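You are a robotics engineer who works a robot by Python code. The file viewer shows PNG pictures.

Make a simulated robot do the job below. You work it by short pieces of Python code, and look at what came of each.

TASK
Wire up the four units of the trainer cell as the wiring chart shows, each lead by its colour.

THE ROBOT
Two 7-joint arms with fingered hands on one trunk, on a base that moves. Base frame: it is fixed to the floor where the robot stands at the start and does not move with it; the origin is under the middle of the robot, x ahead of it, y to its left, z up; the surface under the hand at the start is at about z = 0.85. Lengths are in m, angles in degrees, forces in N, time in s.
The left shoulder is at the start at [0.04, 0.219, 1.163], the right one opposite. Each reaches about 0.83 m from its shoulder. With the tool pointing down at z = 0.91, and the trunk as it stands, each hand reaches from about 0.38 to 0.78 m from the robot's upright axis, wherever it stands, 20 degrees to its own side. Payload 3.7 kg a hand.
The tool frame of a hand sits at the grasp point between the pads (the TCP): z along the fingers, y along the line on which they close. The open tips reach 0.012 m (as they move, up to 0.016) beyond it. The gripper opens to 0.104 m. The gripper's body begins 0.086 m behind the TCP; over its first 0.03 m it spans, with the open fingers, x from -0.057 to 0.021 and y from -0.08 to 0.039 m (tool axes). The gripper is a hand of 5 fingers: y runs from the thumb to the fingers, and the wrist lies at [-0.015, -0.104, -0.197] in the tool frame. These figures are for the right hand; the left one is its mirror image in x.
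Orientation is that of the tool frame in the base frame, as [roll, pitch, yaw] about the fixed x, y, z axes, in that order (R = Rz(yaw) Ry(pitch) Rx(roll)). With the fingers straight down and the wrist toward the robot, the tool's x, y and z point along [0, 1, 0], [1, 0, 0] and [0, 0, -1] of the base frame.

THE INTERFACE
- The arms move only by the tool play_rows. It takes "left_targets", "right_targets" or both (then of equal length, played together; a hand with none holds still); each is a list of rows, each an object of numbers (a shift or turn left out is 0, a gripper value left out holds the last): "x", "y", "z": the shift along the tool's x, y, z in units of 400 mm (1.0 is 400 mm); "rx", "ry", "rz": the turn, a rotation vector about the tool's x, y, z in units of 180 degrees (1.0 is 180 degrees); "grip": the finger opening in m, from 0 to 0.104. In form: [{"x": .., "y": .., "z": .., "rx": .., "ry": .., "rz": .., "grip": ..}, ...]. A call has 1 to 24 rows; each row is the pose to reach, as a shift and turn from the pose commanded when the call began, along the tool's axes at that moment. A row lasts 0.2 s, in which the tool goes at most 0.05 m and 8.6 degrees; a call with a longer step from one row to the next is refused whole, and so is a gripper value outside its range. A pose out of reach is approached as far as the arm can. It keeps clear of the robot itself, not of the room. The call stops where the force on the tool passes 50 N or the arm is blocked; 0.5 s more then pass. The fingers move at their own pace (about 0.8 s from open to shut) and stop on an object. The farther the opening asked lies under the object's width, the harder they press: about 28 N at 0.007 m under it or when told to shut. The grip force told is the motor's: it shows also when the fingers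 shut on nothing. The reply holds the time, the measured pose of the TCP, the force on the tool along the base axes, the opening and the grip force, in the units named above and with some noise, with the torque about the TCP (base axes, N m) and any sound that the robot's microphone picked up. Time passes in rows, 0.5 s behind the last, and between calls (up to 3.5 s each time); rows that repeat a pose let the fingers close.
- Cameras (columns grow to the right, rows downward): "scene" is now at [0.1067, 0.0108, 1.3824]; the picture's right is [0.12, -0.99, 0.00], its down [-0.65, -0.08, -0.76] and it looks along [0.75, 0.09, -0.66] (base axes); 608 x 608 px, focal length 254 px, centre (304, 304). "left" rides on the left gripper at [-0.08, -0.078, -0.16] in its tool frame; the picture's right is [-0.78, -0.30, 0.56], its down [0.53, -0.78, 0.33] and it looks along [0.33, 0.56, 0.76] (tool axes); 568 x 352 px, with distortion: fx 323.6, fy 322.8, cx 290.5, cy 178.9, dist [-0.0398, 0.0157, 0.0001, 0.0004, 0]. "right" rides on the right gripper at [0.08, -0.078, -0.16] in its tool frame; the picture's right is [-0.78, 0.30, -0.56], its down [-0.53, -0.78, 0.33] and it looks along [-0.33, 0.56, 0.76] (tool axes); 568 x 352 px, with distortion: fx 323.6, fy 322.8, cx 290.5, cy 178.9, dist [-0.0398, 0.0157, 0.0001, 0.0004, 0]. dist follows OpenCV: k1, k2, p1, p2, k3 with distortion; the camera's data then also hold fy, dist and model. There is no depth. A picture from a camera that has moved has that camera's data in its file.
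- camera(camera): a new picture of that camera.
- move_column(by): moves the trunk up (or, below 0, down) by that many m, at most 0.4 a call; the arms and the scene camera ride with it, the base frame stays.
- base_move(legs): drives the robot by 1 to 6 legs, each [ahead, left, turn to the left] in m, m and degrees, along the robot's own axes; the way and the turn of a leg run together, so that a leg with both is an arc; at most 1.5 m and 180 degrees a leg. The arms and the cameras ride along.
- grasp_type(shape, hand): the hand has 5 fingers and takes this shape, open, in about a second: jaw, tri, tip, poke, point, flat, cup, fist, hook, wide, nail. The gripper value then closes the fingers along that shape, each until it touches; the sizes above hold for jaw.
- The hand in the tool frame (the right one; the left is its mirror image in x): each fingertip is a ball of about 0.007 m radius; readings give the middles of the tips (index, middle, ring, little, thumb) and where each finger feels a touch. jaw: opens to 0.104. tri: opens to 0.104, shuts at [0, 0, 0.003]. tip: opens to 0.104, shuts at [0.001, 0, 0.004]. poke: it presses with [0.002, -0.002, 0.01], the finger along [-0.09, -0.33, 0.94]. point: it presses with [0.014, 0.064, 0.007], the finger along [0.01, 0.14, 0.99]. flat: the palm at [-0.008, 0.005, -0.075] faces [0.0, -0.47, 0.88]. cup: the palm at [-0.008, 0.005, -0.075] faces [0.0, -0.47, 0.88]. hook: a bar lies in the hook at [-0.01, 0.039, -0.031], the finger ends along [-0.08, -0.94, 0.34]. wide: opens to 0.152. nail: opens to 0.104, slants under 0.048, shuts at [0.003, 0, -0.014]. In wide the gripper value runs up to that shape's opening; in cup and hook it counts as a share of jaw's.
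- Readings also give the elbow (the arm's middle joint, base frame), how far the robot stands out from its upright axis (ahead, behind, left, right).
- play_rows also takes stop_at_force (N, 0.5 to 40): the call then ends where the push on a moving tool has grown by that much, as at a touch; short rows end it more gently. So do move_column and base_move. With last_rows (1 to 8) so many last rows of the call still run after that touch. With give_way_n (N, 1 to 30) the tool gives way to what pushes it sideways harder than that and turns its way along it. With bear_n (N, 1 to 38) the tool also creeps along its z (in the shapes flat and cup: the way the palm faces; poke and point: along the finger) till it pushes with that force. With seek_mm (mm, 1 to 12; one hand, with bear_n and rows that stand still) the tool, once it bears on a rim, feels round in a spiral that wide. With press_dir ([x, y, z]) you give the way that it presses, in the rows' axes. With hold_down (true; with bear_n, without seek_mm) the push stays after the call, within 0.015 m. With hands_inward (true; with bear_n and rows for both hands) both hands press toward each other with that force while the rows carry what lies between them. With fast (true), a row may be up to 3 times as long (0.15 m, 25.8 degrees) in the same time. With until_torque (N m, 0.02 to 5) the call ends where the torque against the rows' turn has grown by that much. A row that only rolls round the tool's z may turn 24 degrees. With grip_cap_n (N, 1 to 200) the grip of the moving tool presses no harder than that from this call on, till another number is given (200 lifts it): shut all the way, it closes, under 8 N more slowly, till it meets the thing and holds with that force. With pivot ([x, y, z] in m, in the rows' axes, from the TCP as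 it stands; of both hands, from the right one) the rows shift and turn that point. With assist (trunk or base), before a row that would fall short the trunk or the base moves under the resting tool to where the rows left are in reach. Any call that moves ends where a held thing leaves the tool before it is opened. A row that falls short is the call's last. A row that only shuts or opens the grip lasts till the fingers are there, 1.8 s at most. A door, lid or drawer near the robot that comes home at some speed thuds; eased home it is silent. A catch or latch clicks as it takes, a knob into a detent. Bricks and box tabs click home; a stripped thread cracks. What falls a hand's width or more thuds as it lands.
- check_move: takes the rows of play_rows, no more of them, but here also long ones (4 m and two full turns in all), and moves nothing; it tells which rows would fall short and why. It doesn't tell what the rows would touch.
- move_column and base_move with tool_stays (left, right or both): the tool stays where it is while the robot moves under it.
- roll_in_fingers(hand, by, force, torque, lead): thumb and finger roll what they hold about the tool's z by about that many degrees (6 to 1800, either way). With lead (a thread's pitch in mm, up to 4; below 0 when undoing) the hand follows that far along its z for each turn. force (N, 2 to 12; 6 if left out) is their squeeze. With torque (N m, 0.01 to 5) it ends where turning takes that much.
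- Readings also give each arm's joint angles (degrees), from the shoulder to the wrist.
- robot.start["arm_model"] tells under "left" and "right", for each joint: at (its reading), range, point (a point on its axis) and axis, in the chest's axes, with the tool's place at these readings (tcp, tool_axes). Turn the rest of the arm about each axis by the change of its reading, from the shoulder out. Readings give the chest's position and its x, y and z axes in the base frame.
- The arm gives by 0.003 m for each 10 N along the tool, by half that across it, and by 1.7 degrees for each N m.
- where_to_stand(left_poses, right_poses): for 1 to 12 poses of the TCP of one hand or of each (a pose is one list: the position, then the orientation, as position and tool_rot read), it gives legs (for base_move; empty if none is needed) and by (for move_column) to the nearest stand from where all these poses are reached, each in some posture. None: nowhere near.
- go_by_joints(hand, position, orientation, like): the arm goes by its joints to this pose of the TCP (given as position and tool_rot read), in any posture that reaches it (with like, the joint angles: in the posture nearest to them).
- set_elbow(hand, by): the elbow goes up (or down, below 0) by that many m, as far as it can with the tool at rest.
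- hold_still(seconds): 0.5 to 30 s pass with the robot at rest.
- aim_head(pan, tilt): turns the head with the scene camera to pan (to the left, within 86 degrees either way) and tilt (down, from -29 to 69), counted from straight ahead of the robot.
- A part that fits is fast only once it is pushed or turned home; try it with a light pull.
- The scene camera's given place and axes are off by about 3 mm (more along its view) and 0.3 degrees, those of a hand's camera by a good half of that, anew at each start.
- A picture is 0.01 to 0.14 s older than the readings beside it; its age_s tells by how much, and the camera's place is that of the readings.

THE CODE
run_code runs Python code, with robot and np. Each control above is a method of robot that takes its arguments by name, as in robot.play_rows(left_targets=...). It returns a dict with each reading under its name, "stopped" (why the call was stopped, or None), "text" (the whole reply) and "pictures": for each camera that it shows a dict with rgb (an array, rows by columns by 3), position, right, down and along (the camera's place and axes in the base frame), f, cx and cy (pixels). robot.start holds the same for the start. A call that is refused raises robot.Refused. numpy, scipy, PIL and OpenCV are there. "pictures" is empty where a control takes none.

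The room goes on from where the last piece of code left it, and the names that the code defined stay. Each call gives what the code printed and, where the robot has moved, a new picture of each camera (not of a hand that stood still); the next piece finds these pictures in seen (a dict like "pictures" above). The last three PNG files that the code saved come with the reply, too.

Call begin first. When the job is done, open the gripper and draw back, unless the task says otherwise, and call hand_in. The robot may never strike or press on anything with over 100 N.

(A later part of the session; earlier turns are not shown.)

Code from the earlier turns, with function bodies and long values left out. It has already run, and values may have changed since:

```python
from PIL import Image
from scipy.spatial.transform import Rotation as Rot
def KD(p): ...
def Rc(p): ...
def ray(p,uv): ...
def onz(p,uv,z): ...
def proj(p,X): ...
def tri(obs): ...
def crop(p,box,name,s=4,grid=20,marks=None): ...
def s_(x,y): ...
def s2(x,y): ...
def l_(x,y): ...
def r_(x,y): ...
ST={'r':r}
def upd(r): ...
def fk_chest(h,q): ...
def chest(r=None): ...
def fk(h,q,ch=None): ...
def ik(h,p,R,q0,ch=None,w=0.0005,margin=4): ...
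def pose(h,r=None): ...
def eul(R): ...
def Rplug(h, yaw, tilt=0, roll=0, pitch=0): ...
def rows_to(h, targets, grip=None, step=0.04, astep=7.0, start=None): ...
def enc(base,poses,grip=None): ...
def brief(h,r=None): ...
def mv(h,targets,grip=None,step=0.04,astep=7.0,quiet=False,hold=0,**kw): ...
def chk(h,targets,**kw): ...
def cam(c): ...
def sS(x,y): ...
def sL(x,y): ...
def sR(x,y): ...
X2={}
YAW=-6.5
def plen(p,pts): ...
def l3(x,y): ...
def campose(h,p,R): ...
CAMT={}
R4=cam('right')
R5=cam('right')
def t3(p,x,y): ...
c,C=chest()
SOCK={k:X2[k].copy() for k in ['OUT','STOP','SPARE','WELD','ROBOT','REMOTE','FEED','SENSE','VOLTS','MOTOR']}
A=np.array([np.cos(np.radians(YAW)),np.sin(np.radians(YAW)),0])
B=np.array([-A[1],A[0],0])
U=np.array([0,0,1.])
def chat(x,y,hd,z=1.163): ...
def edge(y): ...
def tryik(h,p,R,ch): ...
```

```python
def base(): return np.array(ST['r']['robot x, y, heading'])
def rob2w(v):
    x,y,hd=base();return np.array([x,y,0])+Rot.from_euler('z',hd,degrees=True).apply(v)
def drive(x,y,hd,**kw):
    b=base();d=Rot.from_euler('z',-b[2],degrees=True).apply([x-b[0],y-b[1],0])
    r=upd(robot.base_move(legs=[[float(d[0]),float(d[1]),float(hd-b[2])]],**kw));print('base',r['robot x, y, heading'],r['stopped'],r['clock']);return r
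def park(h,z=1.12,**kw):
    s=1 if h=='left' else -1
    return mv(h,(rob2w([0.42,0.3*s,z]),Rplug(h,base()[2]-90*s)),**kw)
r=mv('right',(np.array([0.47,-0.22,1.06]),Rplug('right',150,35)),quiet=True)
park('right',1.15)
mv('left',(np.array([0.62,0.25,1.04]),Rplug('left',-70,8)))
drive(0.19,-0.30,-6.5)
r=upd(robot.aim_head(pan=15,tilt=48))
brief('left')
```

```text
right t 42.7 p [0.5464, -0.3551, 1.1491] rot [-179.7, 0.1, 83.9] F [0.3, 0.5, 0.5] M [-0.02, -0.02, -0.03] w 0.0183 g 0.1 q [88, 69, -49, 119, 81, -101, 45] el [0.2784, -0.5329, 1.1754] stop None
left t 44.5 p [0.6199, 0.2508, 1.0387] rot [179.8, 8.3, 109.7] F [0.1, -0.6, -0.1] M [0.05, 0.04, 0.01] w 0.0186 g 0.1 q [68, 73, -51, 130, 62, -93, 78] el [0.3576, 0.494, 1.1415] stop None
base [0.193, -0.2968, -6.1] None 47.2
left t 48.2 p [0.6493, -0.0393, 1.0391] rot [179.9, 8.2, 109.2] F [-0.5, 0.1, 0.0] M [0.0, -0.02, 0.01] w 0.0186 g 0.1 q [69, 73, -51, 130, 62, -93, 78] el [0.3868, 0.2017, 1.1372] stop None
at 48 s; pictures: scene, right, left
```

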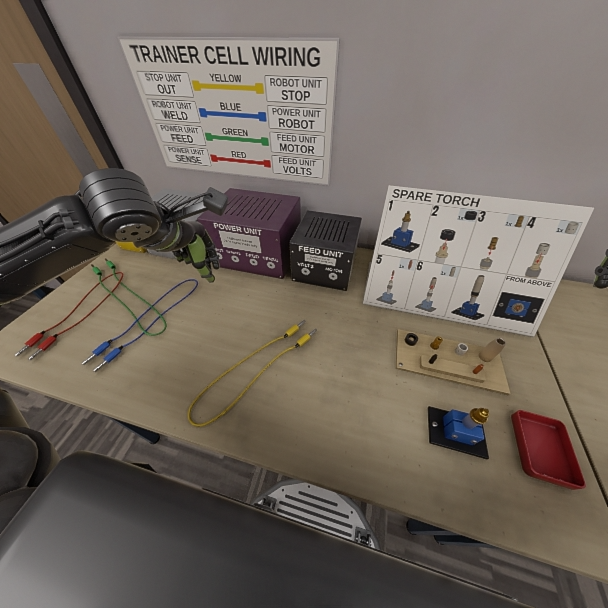

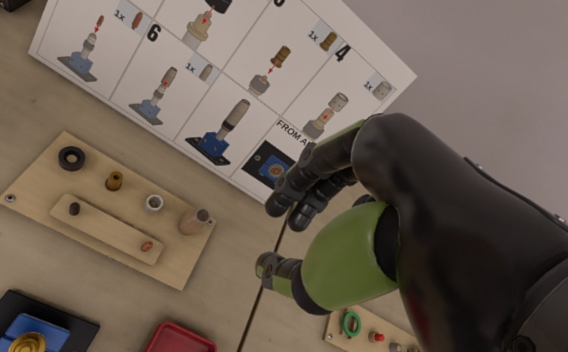

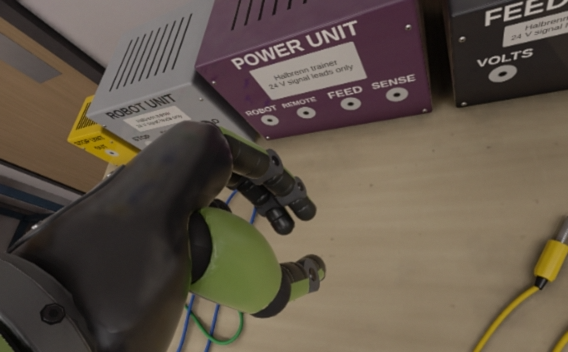

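```python
L6=cam('left')
def hv(yaw): return np.array([np.cos(np.radians(yaw)),np.sin(np.radians(yaw)),0])
T=(np.array([0.661,-0.196,0.92])-0.03*hv(-35.5),Rplug('left',-35.5,8))
chk('left',[T,(np.array([0.661,-0.196,0.864]),T[1])])
mv('left',T,grip=0.028)
L7=cam('left')
crop(L7,(280,120,480,320),'a.png',6,grid=10)
```

```text
every row is in reach
left fingertips at the last pose, as now bent (base frame): [[0.679, -0.186, 0.862], [0.665, -0.176, 0.859], [0.631, -0.182, 0.916], [0.621, -0.176, 0.921], [0.652, -0.209, 0.862]]
left t 50.0 p [0.636, -0.1769, 0.9209] rot [179.6, 8.0, 144.5] F [0.6, 0.7, 0.6] M [0.0, 0.01, 0.01] w 0.0261 g 0.1 q [82, 36, -91, 122, 53, -116, 144] el [0.5377, 0.0559, 1.1279] stop None
at 50 s; pictures: scene, left, a.png
```

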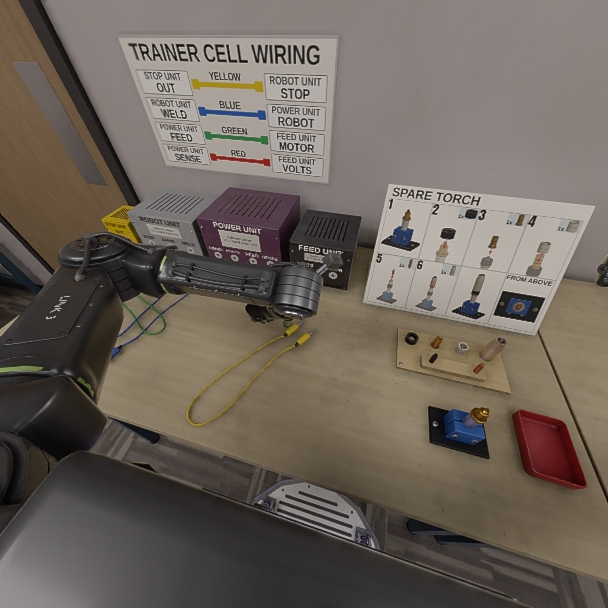

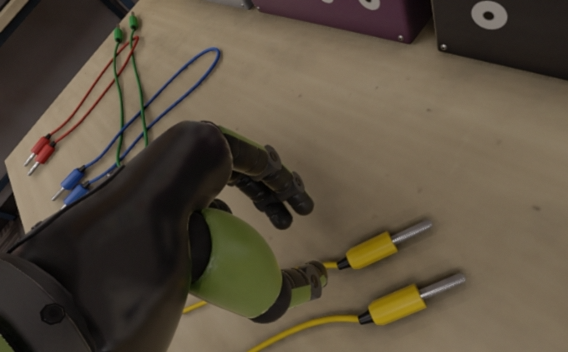

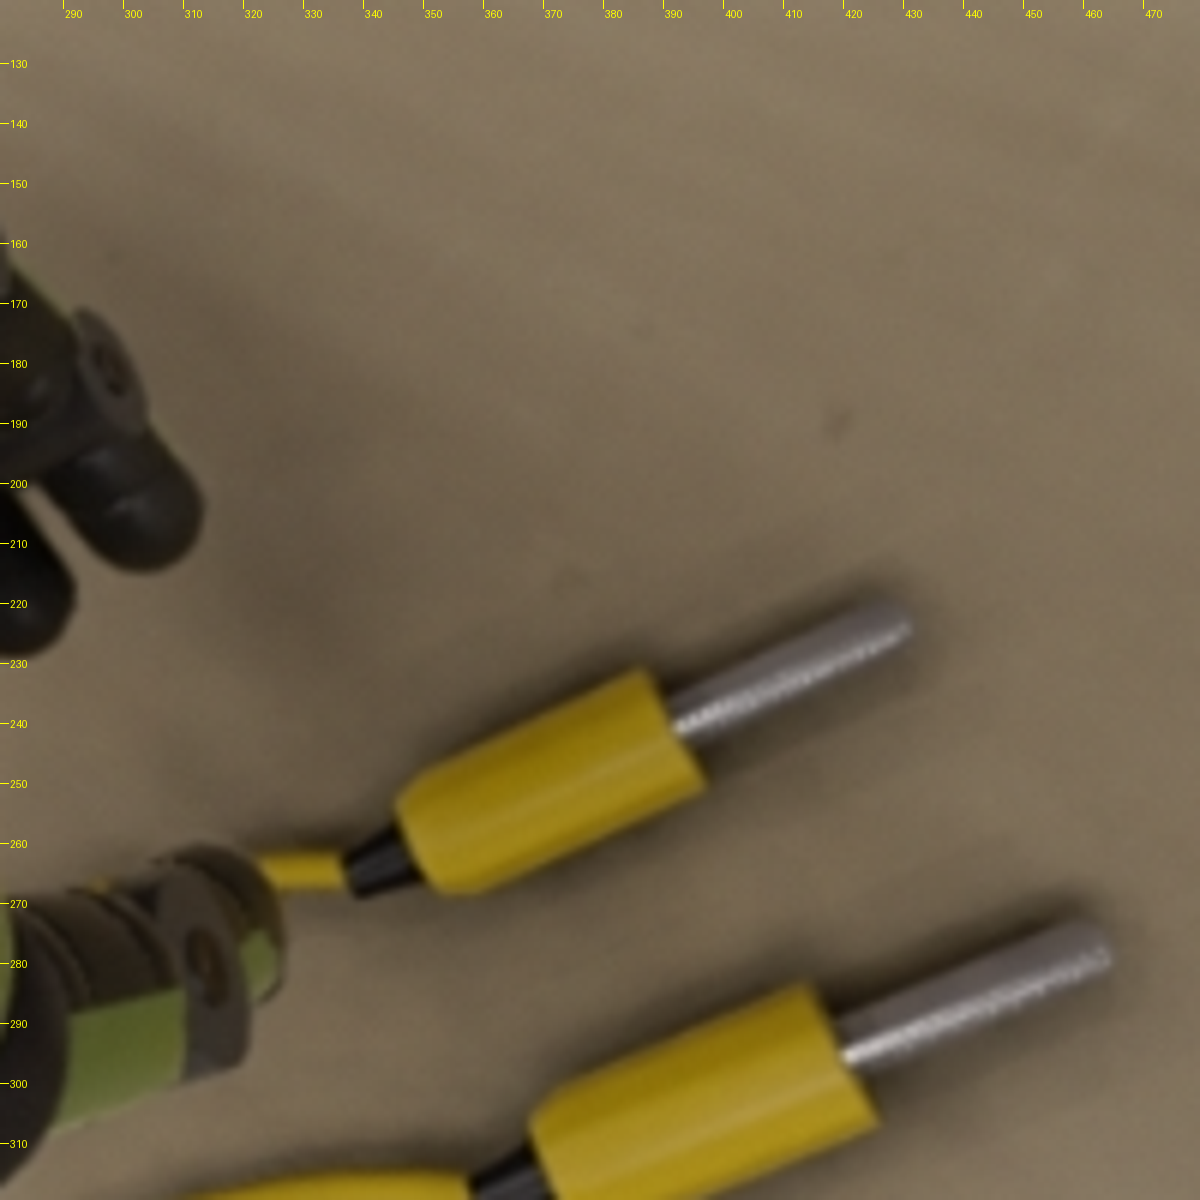

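```python
def c6(x,y): return (280+x/6-.5,120+y/6-.5)
for n,a in dict(front=(674,730),back=(410,845),tip=(906,617),fl=(641,668),fr=(707,787),pinl=(770,650),pinr=(797,690),relief=(346,877),front2=(843,1055),back2=(545,1167),tip2=(1108,945)).items():
    print(n,onz(L7,c6(*a),0.860))
crop(L6,(468,180,568,352),'a.png',6,grid=10,marks=proj(L6,[onz(L7,c6(*a),0.860) for a in [(674,730),(410,845),(906,617)]]))
```

```text
front [ 0.6707 -0.2081  0.86  ]
back [ 0.6436 -0.1872  0.86  ]
tip [ 0.6942 -0.2248  0.86  ]
fl [ 0.6755 -0.2012  0.86  ]
fr [ 0.6665 -0.2144  0.86  ]
pinl [ 0.6841 -0.2133  0.86  ]
pinr [ 0.6812 -0.2181  0.86  ]
relief [ 0.6363 -0.1822  0.86  ]
front2 [ 0.6478 -0.2398  0.86  ]
back2 [ 0.6208 -0.2187  0.86  ]
tip2 [ 0.6711 -0.257   0.86  ]
at 50 s; pictures: a.png
```

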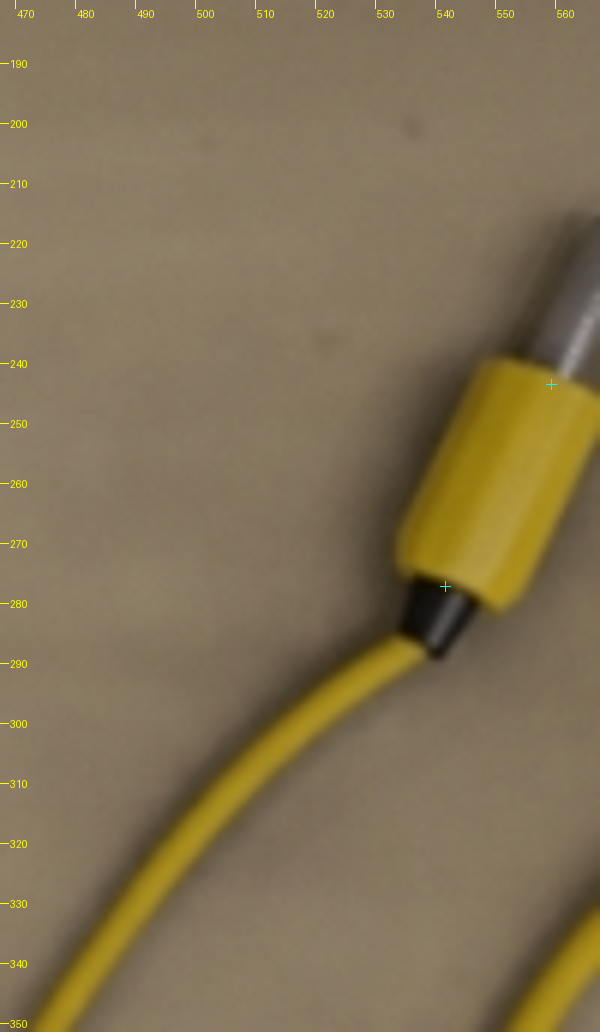

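```python
r=upd(robot.set_elbow(hand='left',by=0.03));brief('left')
hd=-36.6;Fp=np.array([0.6707,-0.2081,0.860])
G=Fp-0.018*hv(hd);Rg=Rplug('left',hd,8)
mv('left',(np.r_[G[:2],0.89],Rg),grip=0.030)
L8=cam('left')
crop(L8,(240,140,440,340),'a.png',5,grid=10,marks=proj(L8,[Fp,Fp-0.034*hv(hd),Fp+0.029*hv(hd)]))
```

```text
left t 50.7 p [0.637, -0.1777, 0.9192] rot [179.5, 8.1, 144.4] F [0.0, -0.3, -0.3] M [-0.02, -0.01, -0.01] w 0.0261 g 0.1 q [87, 35, -97, 122, 57, -112, 147] el [0.5403, 0.0561, 1.1486] stop None
left t 51.6 p [0.6554, -0.1988, 0.8919] rot [-179.6, 7.7, 143.6] F [-0.9, -0.5, 0.1] M [0.05, -0.01, 0.0] w 0.0281 g 0.0 q [88, 30, -102, 115, 56, -105, 147] el [0.5467, 0.029, 1.1472] stop None
at 52 s; pictures: scene, left, a.png
```

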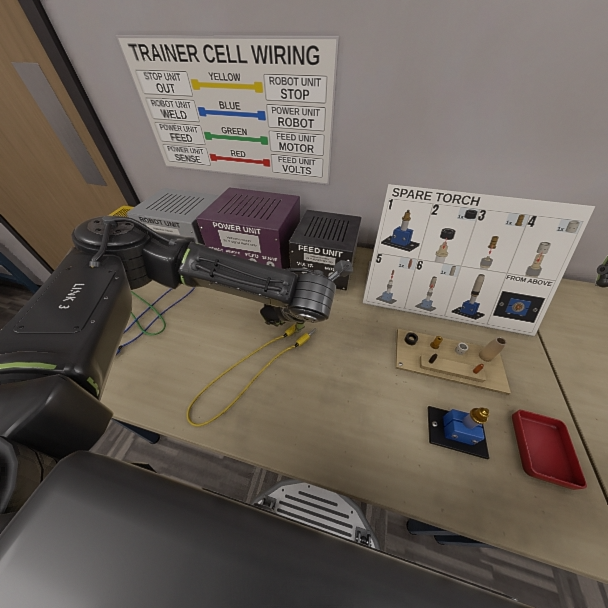

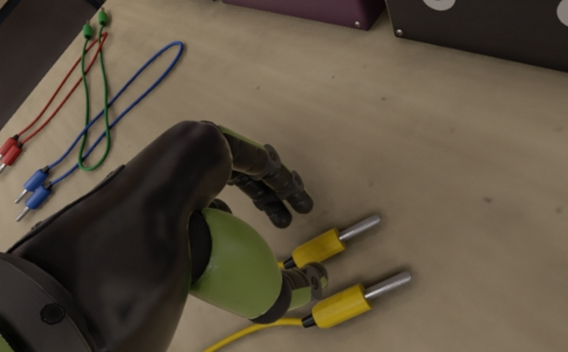

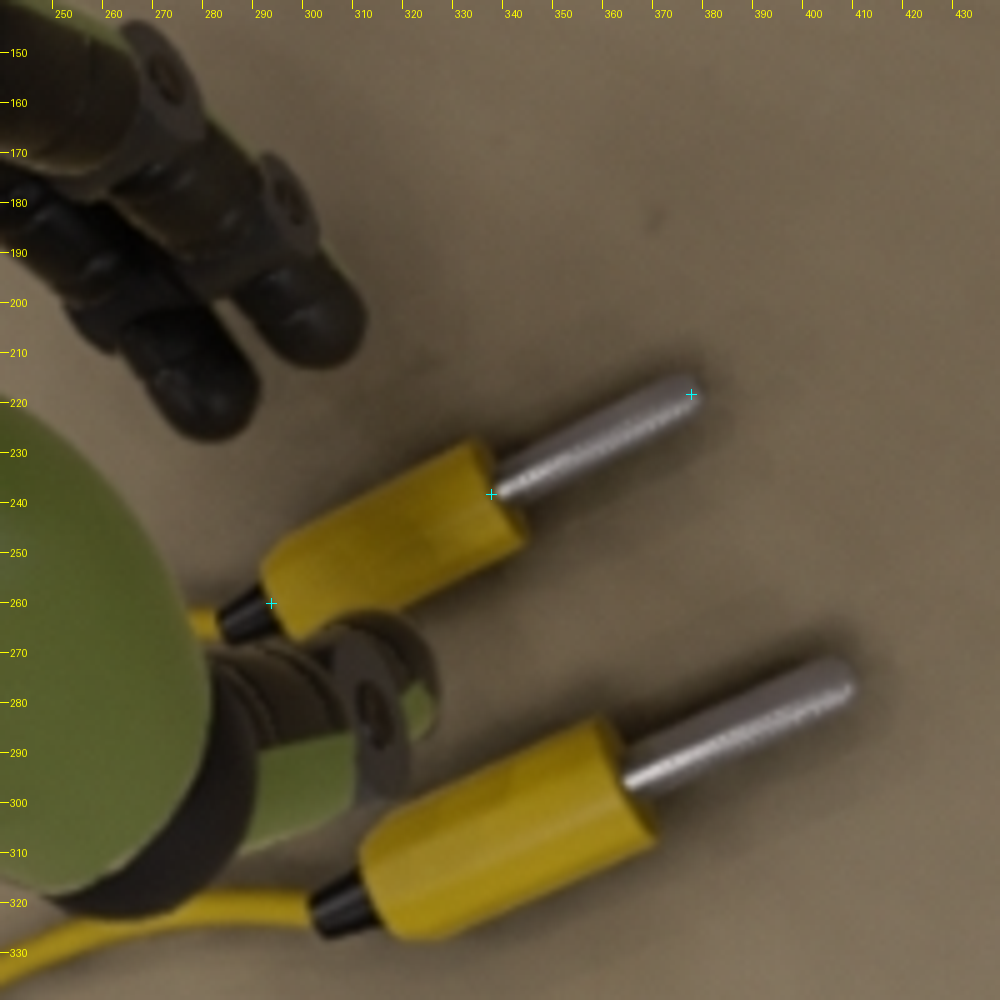

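```python
def down(h,G,Rg,z=0.858,grip=0.026,f=3):
    mv(h,(np.r_[G[:2],0.878],Rg),grip=grip,quiet=True)
    brief(h)
    r=mv(h,(np.r_[G[:2],z],Rg),step=0.003,stop_at_force=f)
    return r
r=down('left',G,Rg)
print(r['text'])
L9=cam('left');crop(L9,(240,140,440,340),'a.png',5,grid=10)
```

```text
left t 52.9 p [0.6555, -0.1957, 0.8775] rot [-179.9, 7.9, 143.6] F [0.6, 0.4, -1.2] M [-0.01, 0.0, -0.02] w 0.0252 g 0.0 q [86, 31, -104, 115, 54, -104, 148] el [0.548, 0.0334, 1.1403] stop None
!! stopped/short stopped in row 7 (left hand): the force on the tool changed by as much as was asked; the commanded pose now lies on the row's line, as far along as the tool got 0.0051870396708085156
left t 54.8 p [0.6579, -0.1963, 0.8628] rot [179.7, 8.2, 143.0] F [-0.5, -0.5, 0.5] M [-0.01, 0.0, 0.0] w 0.0255 g 0.0 q [84, 30, -105, 114, 51, -103, 148] el [0.5501, 0.0276, 1.1342] stop stopped in row 7 (left hand): the force on the tool changed by as much as was asked; the commanded pose now lies on the row's line, as far along as the tool got
    left_touch : [None, [0.0121, 0.0175, 0.0124], None, None, None]
    stopped in row 7 (left hand) : the force on the tool changed by as much as was asked; the commanded pose now lies on the row's line, as far along as the tool got
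clock: 54.8
left_position: [0.6579, -0.1963, 0.8628]
left_tool_rot: [179.7, 8.2, 143.0]
left_ft_force: [-0.5, -0.5, 0.5]
left_moment: [-0.01, 0.0, 0.0]
left_width: 0.0255
left_grasp_force: 0.0
left_shape: tri
left_fingertips: [[-0.0087, 0.0203, 0.0038], [0.0083, 0.0199, 0.0037], [0.0253, -0.0077, -0.0541], [0.036, -0.0074, -0.0624], [0.0001, -0.0215, 0.0036]]
left_touch: [-, [0.0121, 0.0175, 0.0124], -, -, -]
left_joint angles: [84.3, 30.1, -105.3, 113.6, 50.9, -102.7, 148.2]
left_elbow: [0.5501, 0.0276, 1.1342]
right_position: [0.571, -0.6447, 1.1481]
right_tool_rot: [-179.7, 0.1, 83.7]
right_ft_force: [0.2, 0.1, -0.2]
right_moment: [0.02, -0.04, 0.02]
right_width: 0.0183
right_grasp_force: 0.0
right_shape: tri
right_fingertips: [[0.0094, 0.0173, 0.0037], [-0.0085, 0.0167, 0.0039], [-0.0248, -0.0066, -0.0554], [-0.0358, -0.0084, -0.0623], [-0.0006, -0.018, 0.0027]]
right_joint angles: [87.7, 68.8, -48.0, 119.6, 80.6, -100.8, 44.9]
right_elbow: [0.3045, -0.8184, 1.1761]
left joints allow a turn about the tool's z of: [110.0, -30.0]
trunk travel left (down, up): [-0.401, 0.07]
robot x, y, heading: [0.193, -0.2968, -6.1]
stands out: [0.493, 0.341, 0.428, 0.586]
chest position: [0.1901, -0.2962, 1.166]
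chest axes: [[0.9941, -0.1081, -0.0018], [0.1081, 0.9941, 0.001], [0.0017, -0.0012, 1.0]]
head pan, tilt: [14.9, 47.9]
stopped in row 7 (left hand): the force on the tool changed by as much as was asked; the commanded pose now lies on the row's line, as far along as the tool got
at 55 s; pictures: scene, left, a.png
```

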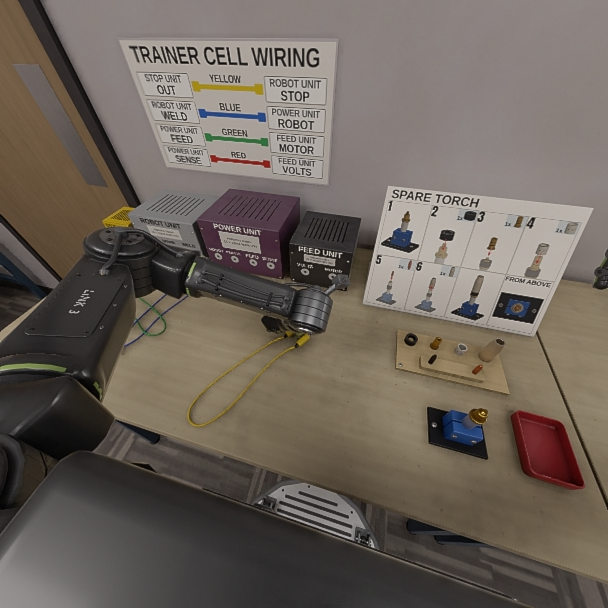

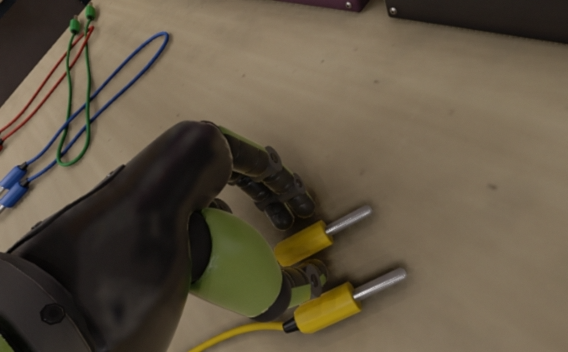

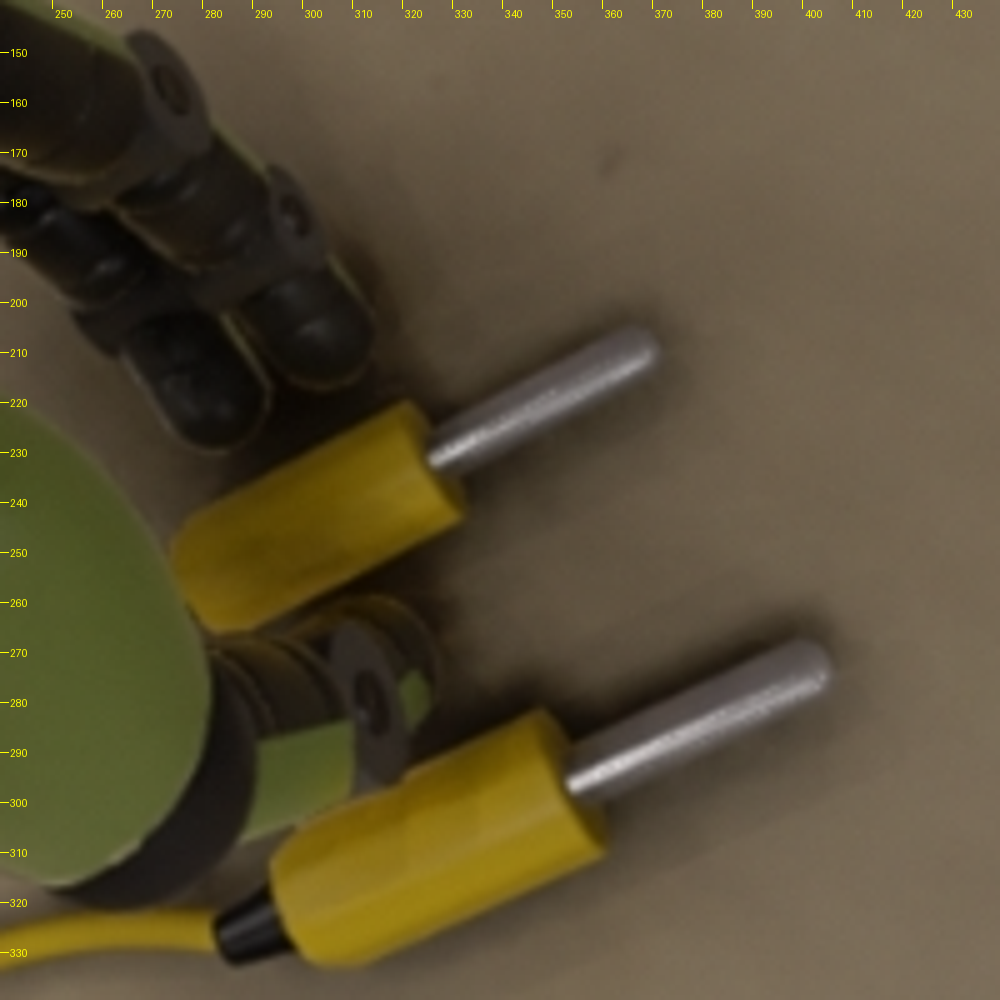

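```python
ZT=0.850
p,Rr=pose('left');tips=np.array(ST['r']['left_fingertips'])
print(proj(L9,p+tips@Rr.T))
def c5(x,y): return (240+x/5-.5,140+y/5-.5)
for n,a in dict(front=(434,462),tip=(657,343)).items():
    X=onz(L9,c5(*a),0.858);print(n,X,Rr.T@(X-p))
def grip(h,g,n=2,**kw):
    r=upd(robot.play_rows(**{h+'_targets':[{'grip':g}]*n},**kw));brief(h);print('   tips',r[h+'_fingertips'][:2],r[h+'_fingertips'][4]);return r
def nudge(h,d,step=0.01,rot=None,hold=0,quiet=False,**kw):
    p,R=pose(h);d=np.array(d,float);n=max(1,int(np.ceil(np.linalg.norm(d)/step-1e-6)))
    rot=np.zeros(3) if rot is None else np.radians(rot)
    n=max(n,int(np.ceil(np.degrees(np.linalg.norm(rot))/5)))
    poses=[(p+d*i/n,Rot.from_rotvec(rot*i/n).as_matrix()@R) for i in range(1,n+1)];poses+=[poses[-1]]*hold
    r=upd(robot.play_rows(**{h+'_targets':enc((p,R),poses)},**kw))
    if not quiet: brief(h)
    return r
grip('left',0.0,n=3,grip_cap_n=20)
La=cam('left')
nudge('left',[0,0,0.03],step=0.006)
print(ST['r']['left_fingertips'])
Lb=cam('left');crop(La,(240,140,440,340),'a.png',5,grid=10);crop(Lb,(240,140,440,340),'b.png',5,grid=10)
```

```text
[[300.5336 205.5394]
 [279.7869 219.3947]
 [198.337  256.5819]
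 [169.3776 263.4495]
 [311.2271 274.1166]]
front [ 0.6705 -0.2086  0.858 ] [-0.0166 -0.0023  0.0072]
tip [ 0.6942 -0.2258  0.858 ] [-0.0456 -0.0017  0.0114]
left t 56.3 p [0.6587, -0.1957, 0.8653] rot [179.7, 8.4, 143.0] F [-0.06, 0.19, 0.77] M [-0.04, -0.04, 0.0] w 0.009 g 20.2 q [84, 30, -105, 114, 51, -103, 148] el [0.5501, 0.0276, 1.1342] stop None
    left_touch : [[-0.0073, 0.0069, 0.0061], [0.0091, 0.0071, 0.0032], None, None, [0.0011, -0.0091, 0.0034]]
   tips [[-0.0084, 0.0115, 0.0044], [0.0083, 0.0126, 0.0035]] [0.001, -0.0133, 0.0031]
left t 57.8 p [0.6578, -0.1984, 0.8926] rot [179.7, 8.3, 143.0] F [0.5, 0.3, -0.5] M [0.0, 0.01, 0.01] w 0.0091 g 20.1 q [87, 31, -102, 115, 54, -105, 147] el [0.5459, 0.0317, 1.145] stop None
    left_touch : [[-0.0071, 0.0062, 0.0061], [0.0103, 0.0073, 0.0028], None, None, [0.0006, -0.0091, 0.0046]]
[[-0.0084, 0.0099, 0.0045], [0.0095, 0.0117, 0.0031], [0.0245, -0.005, -0.0648], [0.0363, -0.0056, -0.0703], [0.001, -0.0133, 0.0031]]
at 58 s; pictures: scene, left, a.png, b.png
```

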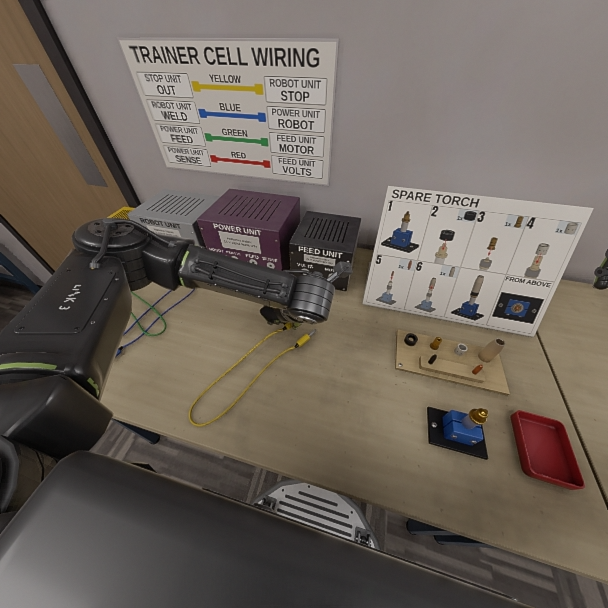

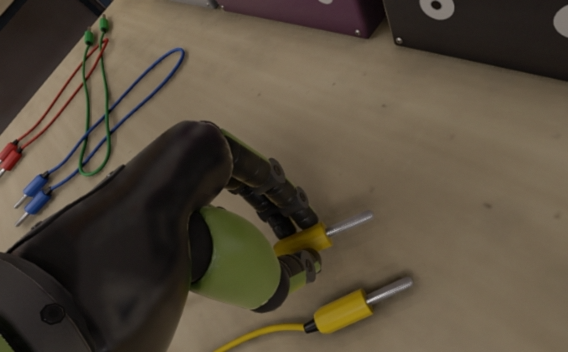

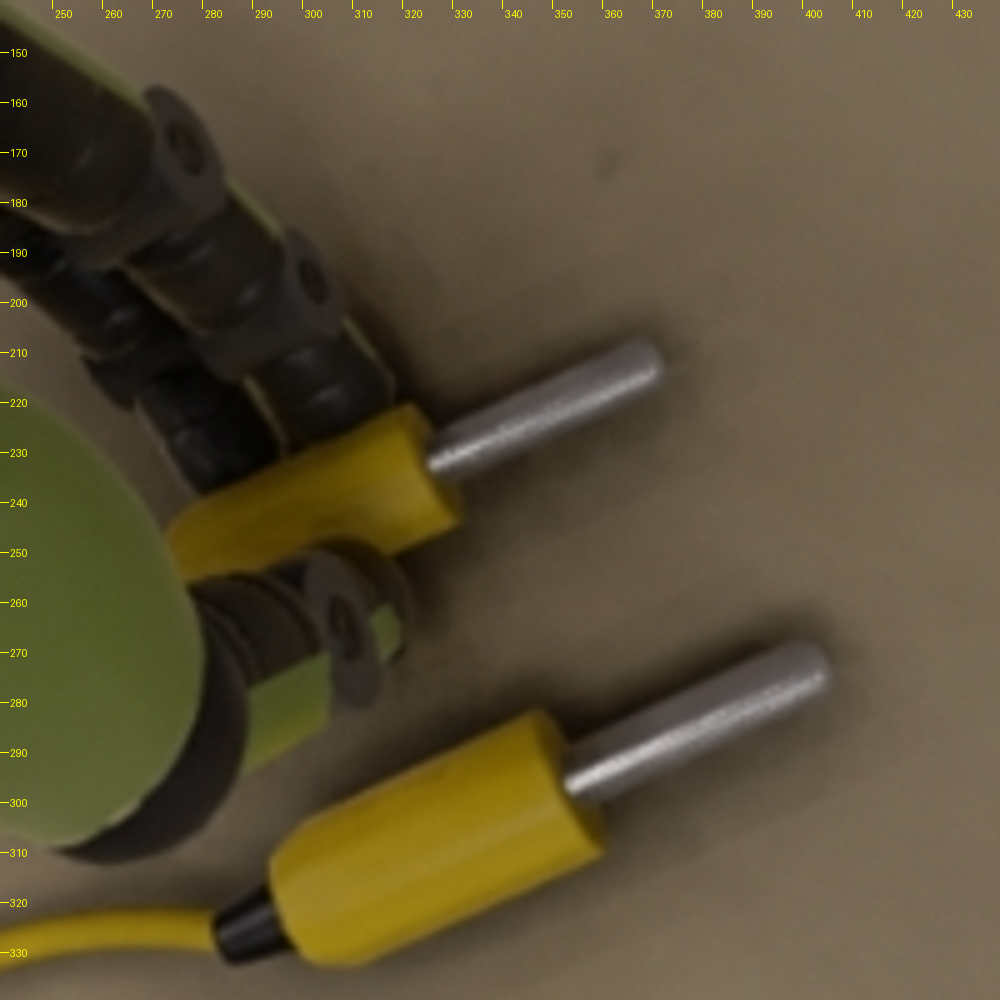

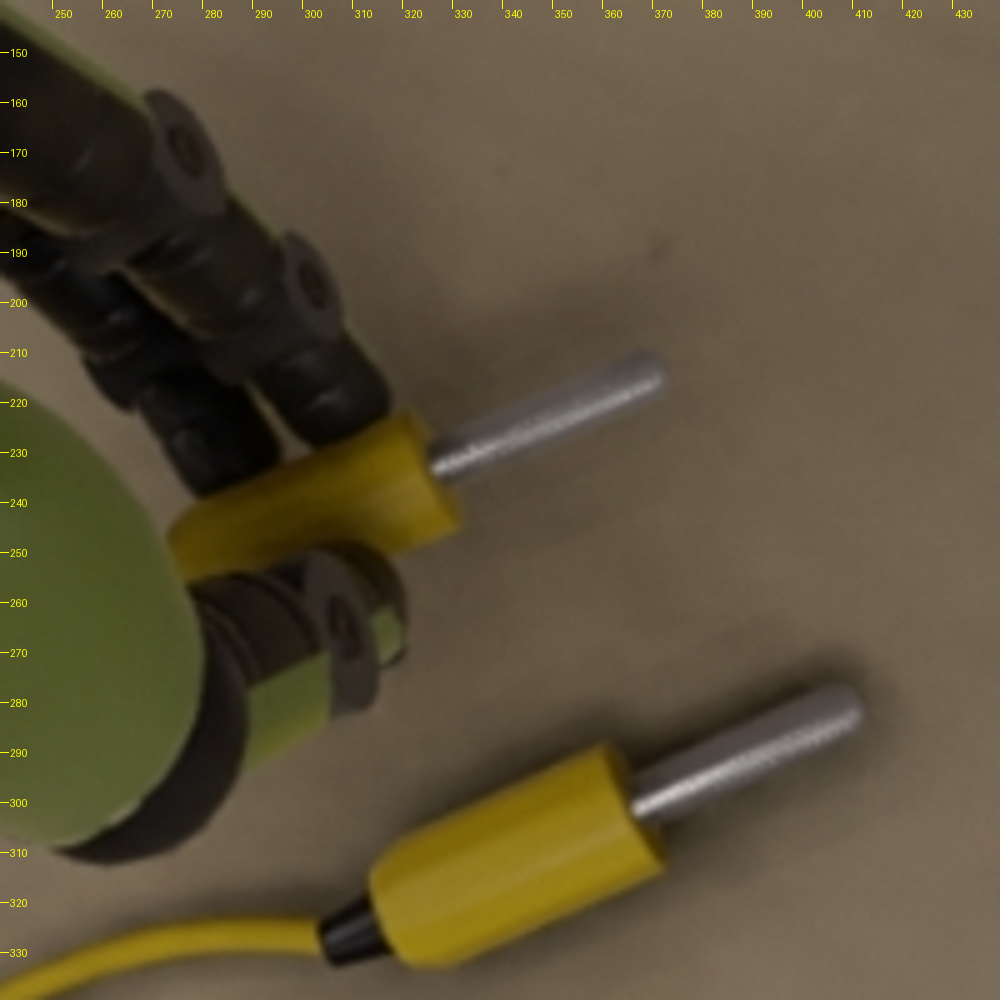

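```python
mv('left',[(np.array([0.657,-0.198,0.94]),Rg),(rob2w([0.45,0.2,0.96]),Rplug('left',-20,8,-15))],step=0.03)
drive(0.26,0.12,-6.5)
r=upd(robot.aim_head(pan=20,tilt=42))
brief('left');brief('right')
```

```text
left t 59.6 p [0.6622, -0.1425, 0.9599] rot [-164.7, 7.5, 162.6] F [0.8, -0.4, -0.2] M [0.01, 0.02, 0.02] w 0.009 g 19.9 q [97, 45, -97, 114, 76, -101, 148] el [0.5082, 0.0991, 1.192] stop None
    left_touch : [[-0.007, 0.0057, 0.0068], [0.0083, 0.0078, 0.0026], None, None, [0.0013, -0.0089, 0.0042]]
base [0.2562, 0.1229, -6.6] None 62.5
left t 63.6 p [0.7324, 0.275, 0.961] rot [-164.6, 7.7, 162.1] F [0.5, 0.2, 0.6] M [0.01, 0.01, 0.0] w 0.0079 g 20.5 q [97, 45, -97, 115, 76, -100, 148] el [0.5794, 0.521, 1.1949] stop None
    left_touch : [[-0.009, 0.0054, 0.0057], [0.0103, 0.007, 0.0043], None, None, [0.0015, -0.0098, 0.0053]]
right t 63.6 p [0.6388, -0.2261, 1.1481] rot [-179.7, 0.1, 83.4] F [0.2, -0.5, 0.7] M [0.01, -0.01, 0.0] w 0.0183 g 0.1 q [88, 69, -48, 120, 81, -101, 45] el [0.3683, -0.403, 1.1737] stop None
    left_touch : [[-0.009, 0.0054, 0.0057], [0.0103, 0.007, 0.0043], None, None, [0.0015, -0.0098, 0.0053]]
at 64 s; pictures: scene, right, left
```

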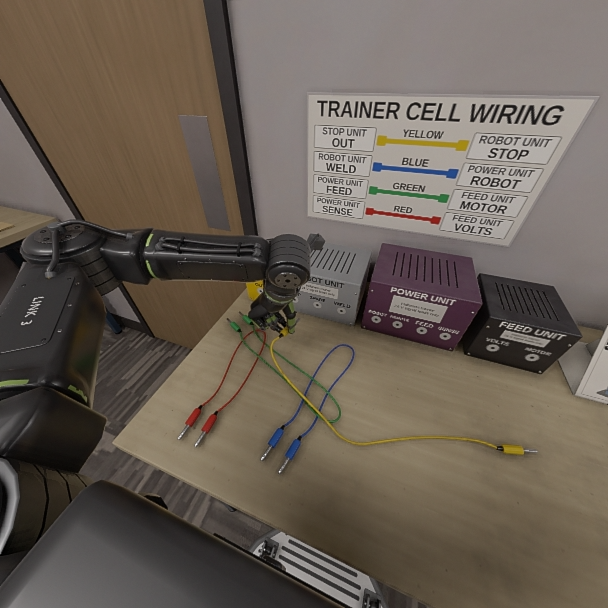

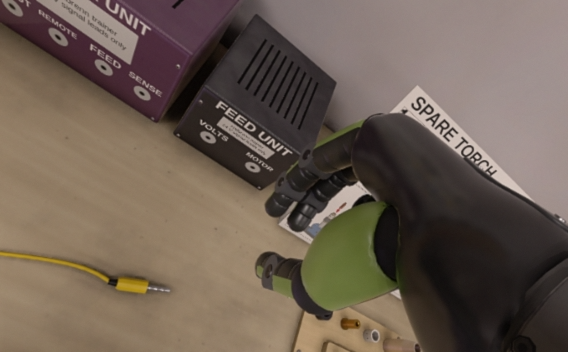

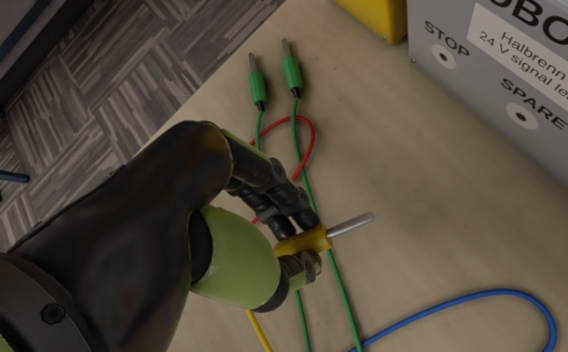

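```python
HS=np.array([[0,0,-0.012,.03],[-0.015,0,-0.06,.055],[-0.017,-0.03,-0.11,.05],[-0.015,-0.07,-0.155,.045],[-0.015,-0.104,-0.197,.06],[0.085,-0.085,-0.17,.035]])
def spheres(h,p,R,el=None):
    s=HS.copy()
    if h=='left': s[:,0]*=-1
    X=np.c_[p+s[:,:3]@R.T,s[:,3]]
    if el is not None:
        w=X[4,:3];X=np.r_[X,[np.r_[w+(el-w)*t,0.055] for t in (.25,.5,.75,1)]]
    return X
F0=SOCK['ROBOT'].copy()
def envclear(X):
    d=(X[:,:3]-F0)@A; z=X[:,2]
    dx=np.maximum(-d,0);dz=np.maximum(z-1.02,0)
    return min((np.hypot(dx,dz)-X[:,3]).min(),(z-ZT-0.016-X[:,3]).min(),(0.19-d-X[:,3]).min())
def findobs(h,target,other,want,N=6000,seed=0,dmin=0.16,dmax=0.3,top=4):
    rng=np.random.default_rng(seed);s=1 if h=='right' else -1
    t,Q,pic=CAMT[h];res=[];want=np.array(want)/np.linalg.norm(want)
    for i in range(N):
        yaw=s*rng.uniform(70,190)+YAW;R=Rplug(h,yaw,rng.uniform(-30,50),s*rng.uniform(-50,40))
        u=rng.uniform(70,220);v=rng.uniform(50,280)
        if h=='left':u=581-u
        d=R@Q@np.array([(u-290.5)/323.6,(v-178.9)/323.6,1]);d/=np.linalg.norm(d)
        ang=np.degrees(np.arccos(-d@want))
        if ang>15: continue
        D=rng.uniform(dmin,dmax);p=target-d*D-R@t
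        X=spheres(h,p,R);ce=envclear(X)
        co=(np.linalg.norm(X[:,None,:3]-other[None,:,:3],axis=2)-X[:,None,3]-other[None,:,3]).min()
        if ce<0.03 or co<0.04: continue
        res.append((D+ang*0.002,p,R,D,ang,ce,co,u,v))
    res.sort(key=lambda a:a[0]);out=[]
    for a in res[:60]:
        q,e,an=ik(h,a[1],a[2],np.array(ST['r'][h+'_joint angles']),margin=8)
        if e<0.001 and q[3]>25:
            X=spheres(h,a[1],a[2],fk(h,q)[2][3])
            co=(np.linalg.norm(X[:,None,:3]-other[None,:,:3],axis=2)-X[:,None,3]-other[None,:,3]).min()
            if envclear(X)>0.03 and co>0.04:
                out.append((a[1],a[2]));print(len(out)-1,a[1],eul(a[2]).round(),np.round(a[3:],3),np.round(q))
        if len(out)>=top:break
    return out
Ri=Rplug('left',YAW,8,-25);Pi=SOCK['OUT']-0.05*A
q,e,a=ik('left',Pi,Ri,np.array([55,33,-40,75,30,-105,105.]));print(q,e)
oth=np.r_[spheres('left',Pi,Ri,fk('left',q)[2][3]),spheres('left',Pi-0.05*A,Ri)]
obs=findobs('right',SOCK['OUT'],oth,-0.6*A-0.7*B+0.45*U,N=20000,dmax=0.4)
chk('left',[(Pi-0.05*A+0.02*U,Ri),(Pi,Ri),(Pi+0.035*A,Ri)])
```

```text
[  52.569    38.5756  -31.585    77.6437   38.3332 -108.169   105.9393] 1.118449115552206e-06
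0 [0.8103 0.288  0.9286] [164. -43.  99.] [  0.326   7.622   0.03    0.081 196.243 153.377] [ 50.  -2. -63.  81.  16. -48.  80.]
1 [0.8299 0.2702 0.9336] [132. -22. 113.] [  0.321  12.547   0.031   0.095 141.935 192.63 ] [ 49.   1. -75.  82. -30. -44.  99.]
2 [0.8055 0.2438 0.9164] [159. -13. 115.] [  0.335   6.169   0.031   0.122 191.17   77.393] [ 60.   4. -73.  86.  21. -54.  59.]
3 [0.8205 0.2739 0.9468] [147. -36. 104.] [  0.335   8.096   0.032   0.092 161.104 197.002] [ 49.  -1. -67.  86.  -7. -49.  91.]
every row is in reach
left fingertips at the last pose, as now bent (base frame): [[0.903, 0.417, 0.895], [0.886, 0.419, 0.892], [0.863, 0.436, 0.96], [0.85, 0.438, 0.963], [0.892, 0.397, 0.905]]
at 64 s; pictures: scene
```

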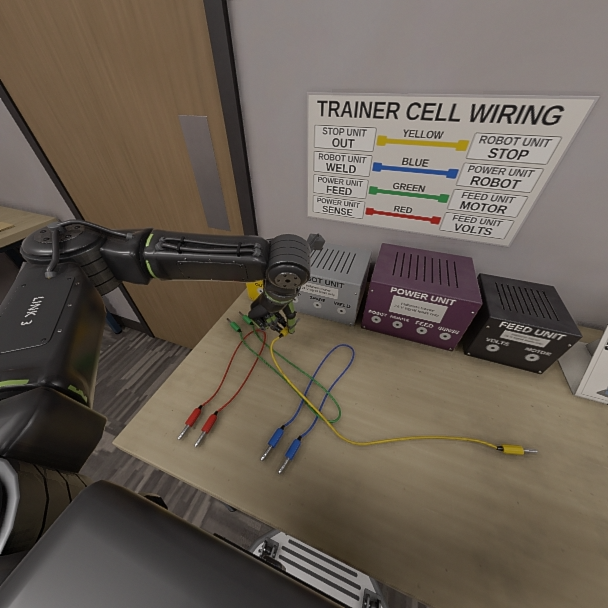

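```python
mv('left',[(np.array([0.77,0.40,0.95]),Ri),(SOCK['OUT']-0.10*A+0.008*U,Ri)],step=0.03)
Lc=cam('left')
r=upd(robot.grasp_type(shape='fist',hand='right'))
po,Ro=obs[0]
way=[(np.array([0.66,0.0,1.05]),Rplug('right',90,20)),(po+np.array([-0.08,-0.08,0.05]),Ro),(po,Ro)]
chk('right',way)
mv('right',way[:2])
for i in range(5):
    r=upd(robot.hold_still(seconds=0.5));print(r['left_position'],r['left_tool_rot'],r['right_position'],r['robot x, y, heading'],r['chest position'])
```

```text
left t 65.8 p [0.8091, 0.4211, 0.9087] rot [-154.9, 7.4, 176.9] F [0.0, -0.6, -0.9] M [0.02, 0.01, -0.02] w 0.0079 g 20.0 q [88, 60, -95, 93, 75, -84, 129] el [0.5258, 0.5804, 1.1646] stop None
    left_touch : [[-0.0076, 0.0051, 0.0051], [0.0101, 0.0073, 0.0039], None, None, [0.0002, -0.0097, 0.005]]
every row is in reach
right fingertips at the last pose, as now bent (base frame): [[0.797, 0.253, 0.972], [0.797, 0.246, 0.959], [0.796, 0.229, 0.953], [0.797, 0.219, 0.947], [0.828, 0.289, 0.961]]
right t 71.4 p [0.7331, 0.2101, 0.9779] rot [164.0, -43.1, 99.4] F [0.2, 0.2, -0.7] M [0.04, 0.0, -0.02] w 0.0001 g 0.1 q [55, 18, -69, 113, 19, -60, 95] el [0.5181, -0.2028, 0.9999] stop None
    left_touch : [[-0.008, 0.0047, 0.0052], [0.0104, 0.0052, 0.0039], None, None, [0.0008, -0.0093, 0.0054]]
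[0.8108, 0.4224, 0.9097] [-154.8, 7.5, 177.1] [0.7329, 0.2101, 0.9782] [0.2562, 0.123, -6.6] [0.2613, 0.1259, 1.169]
[0.8108, 0.4224, 0.9095] [-154.8, 7.5, 177.1] [0.7329, 0.2101, 0.9781] [0.2562, 0.123, -6.6] [0.2613, 0.1259, 1.169]
[0.8108, 0.4224, 0.9095] [-154.8, 7.5, 177.1] [0.7329, 0.2102, 0.9782] [0.2562, 0.123, -6.6] [0.2613, 0.1259, 1.169]
[0.8108, 0.4224, 0.9095] [-154.8, 7.5, 177.1] [0.7329, 0.2102, 0.9782] [0.2562, 0.123, -6.6] [0.2613, 0.1259, 1.169]
[0.8108, 0.4224, 0.9095] [-154.8, 7.5, 177.1] [0.7329, 0.2102, 0.9782] [0.2562, 0.123, -6.6] [0.2613, 0.1259, 1.169]
at 74 s; pictures: scene, right, left
```

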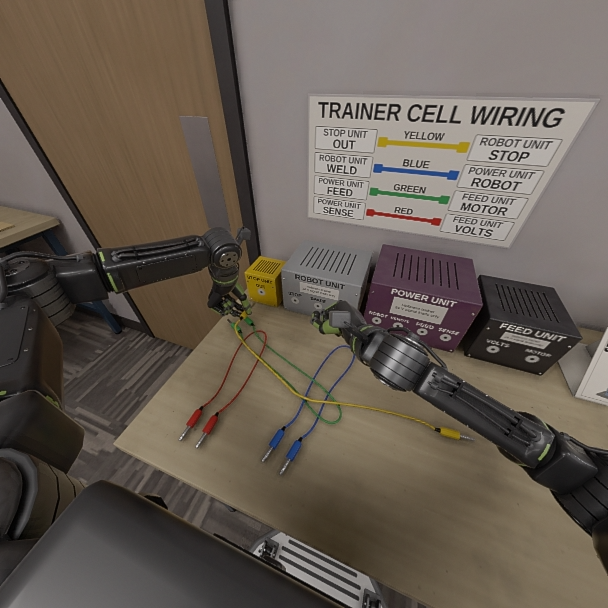

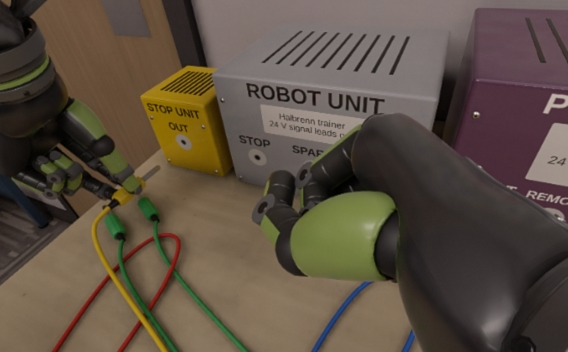

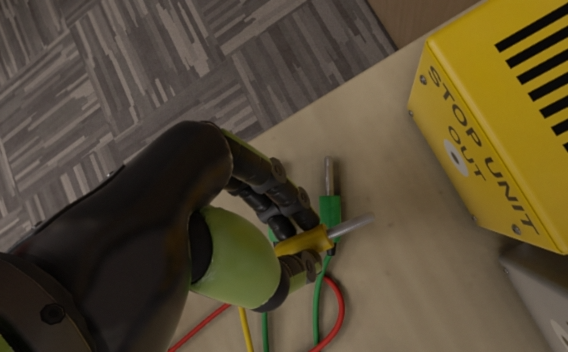

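```python
mv('right',(po-0.012*A,Ro),step=0.03)
Ld=cam('left');Rd=cam('right')
def pair(pa,ca,pb,cb,w=60,s=6,name='a.png',ma=None,mb=None):
    global BOX
    BOX=[];ims=[]
    for p,c,m in [(pa,ca,ma),(pb,cb,mb)]:
        u,v=np.round(c).astype(int);ww=w if np.isscalar(w) else w[len(BOX)]
        box=(u-ww,v-ww,u+ww,v+ww);ss=720/(2*ww)
        crop(p,box,'tmp.bmp',ss,grid=10,marks=m);ims.append(Image.open('tmp.bmp').copy());BOX.append((p,box,ss))
    im=Image.new('RGB',(1440,720));im.paste(ims[0],(0,0));im.paste(ims[1],(720,0));im.save(name)
def px(x,y):
    i=int(x>=720);p,box,s=BOX[i];return p,(box[0]+(x-720*i)/s-.5,box[1]+y/s-.5)
mid=SOCK['OUT']-0.045*A
pair(Ld,proj(Ld,mid)[0],Rd,proj(Rd,mid)[0],w=(90,60),ma=proj(Ld,SOCK['OUT']),mb=proj(Rd,SOCK['OUT']))
```

```text
right t 75.9 p [0.7997, 0.287, 0.9275] rot [164.2, -42.6, 99.5] F [0.0, -0.9, 0.3] M [0.02, 0.0, 0.03] w 0.0001 g 0.1 q [56, 2, -72, 85, 16, -47, 92] el [0.539, -0.1224, 0.9975] stop None
    left_touch : [[-0.0086, 0.0042, 0.0049], [0.0102, 0.0062, 0.0041], None, None, [0.0012, -0.0102, 0.0045]]
at 76 s; pictures: scene, right, a.png
```

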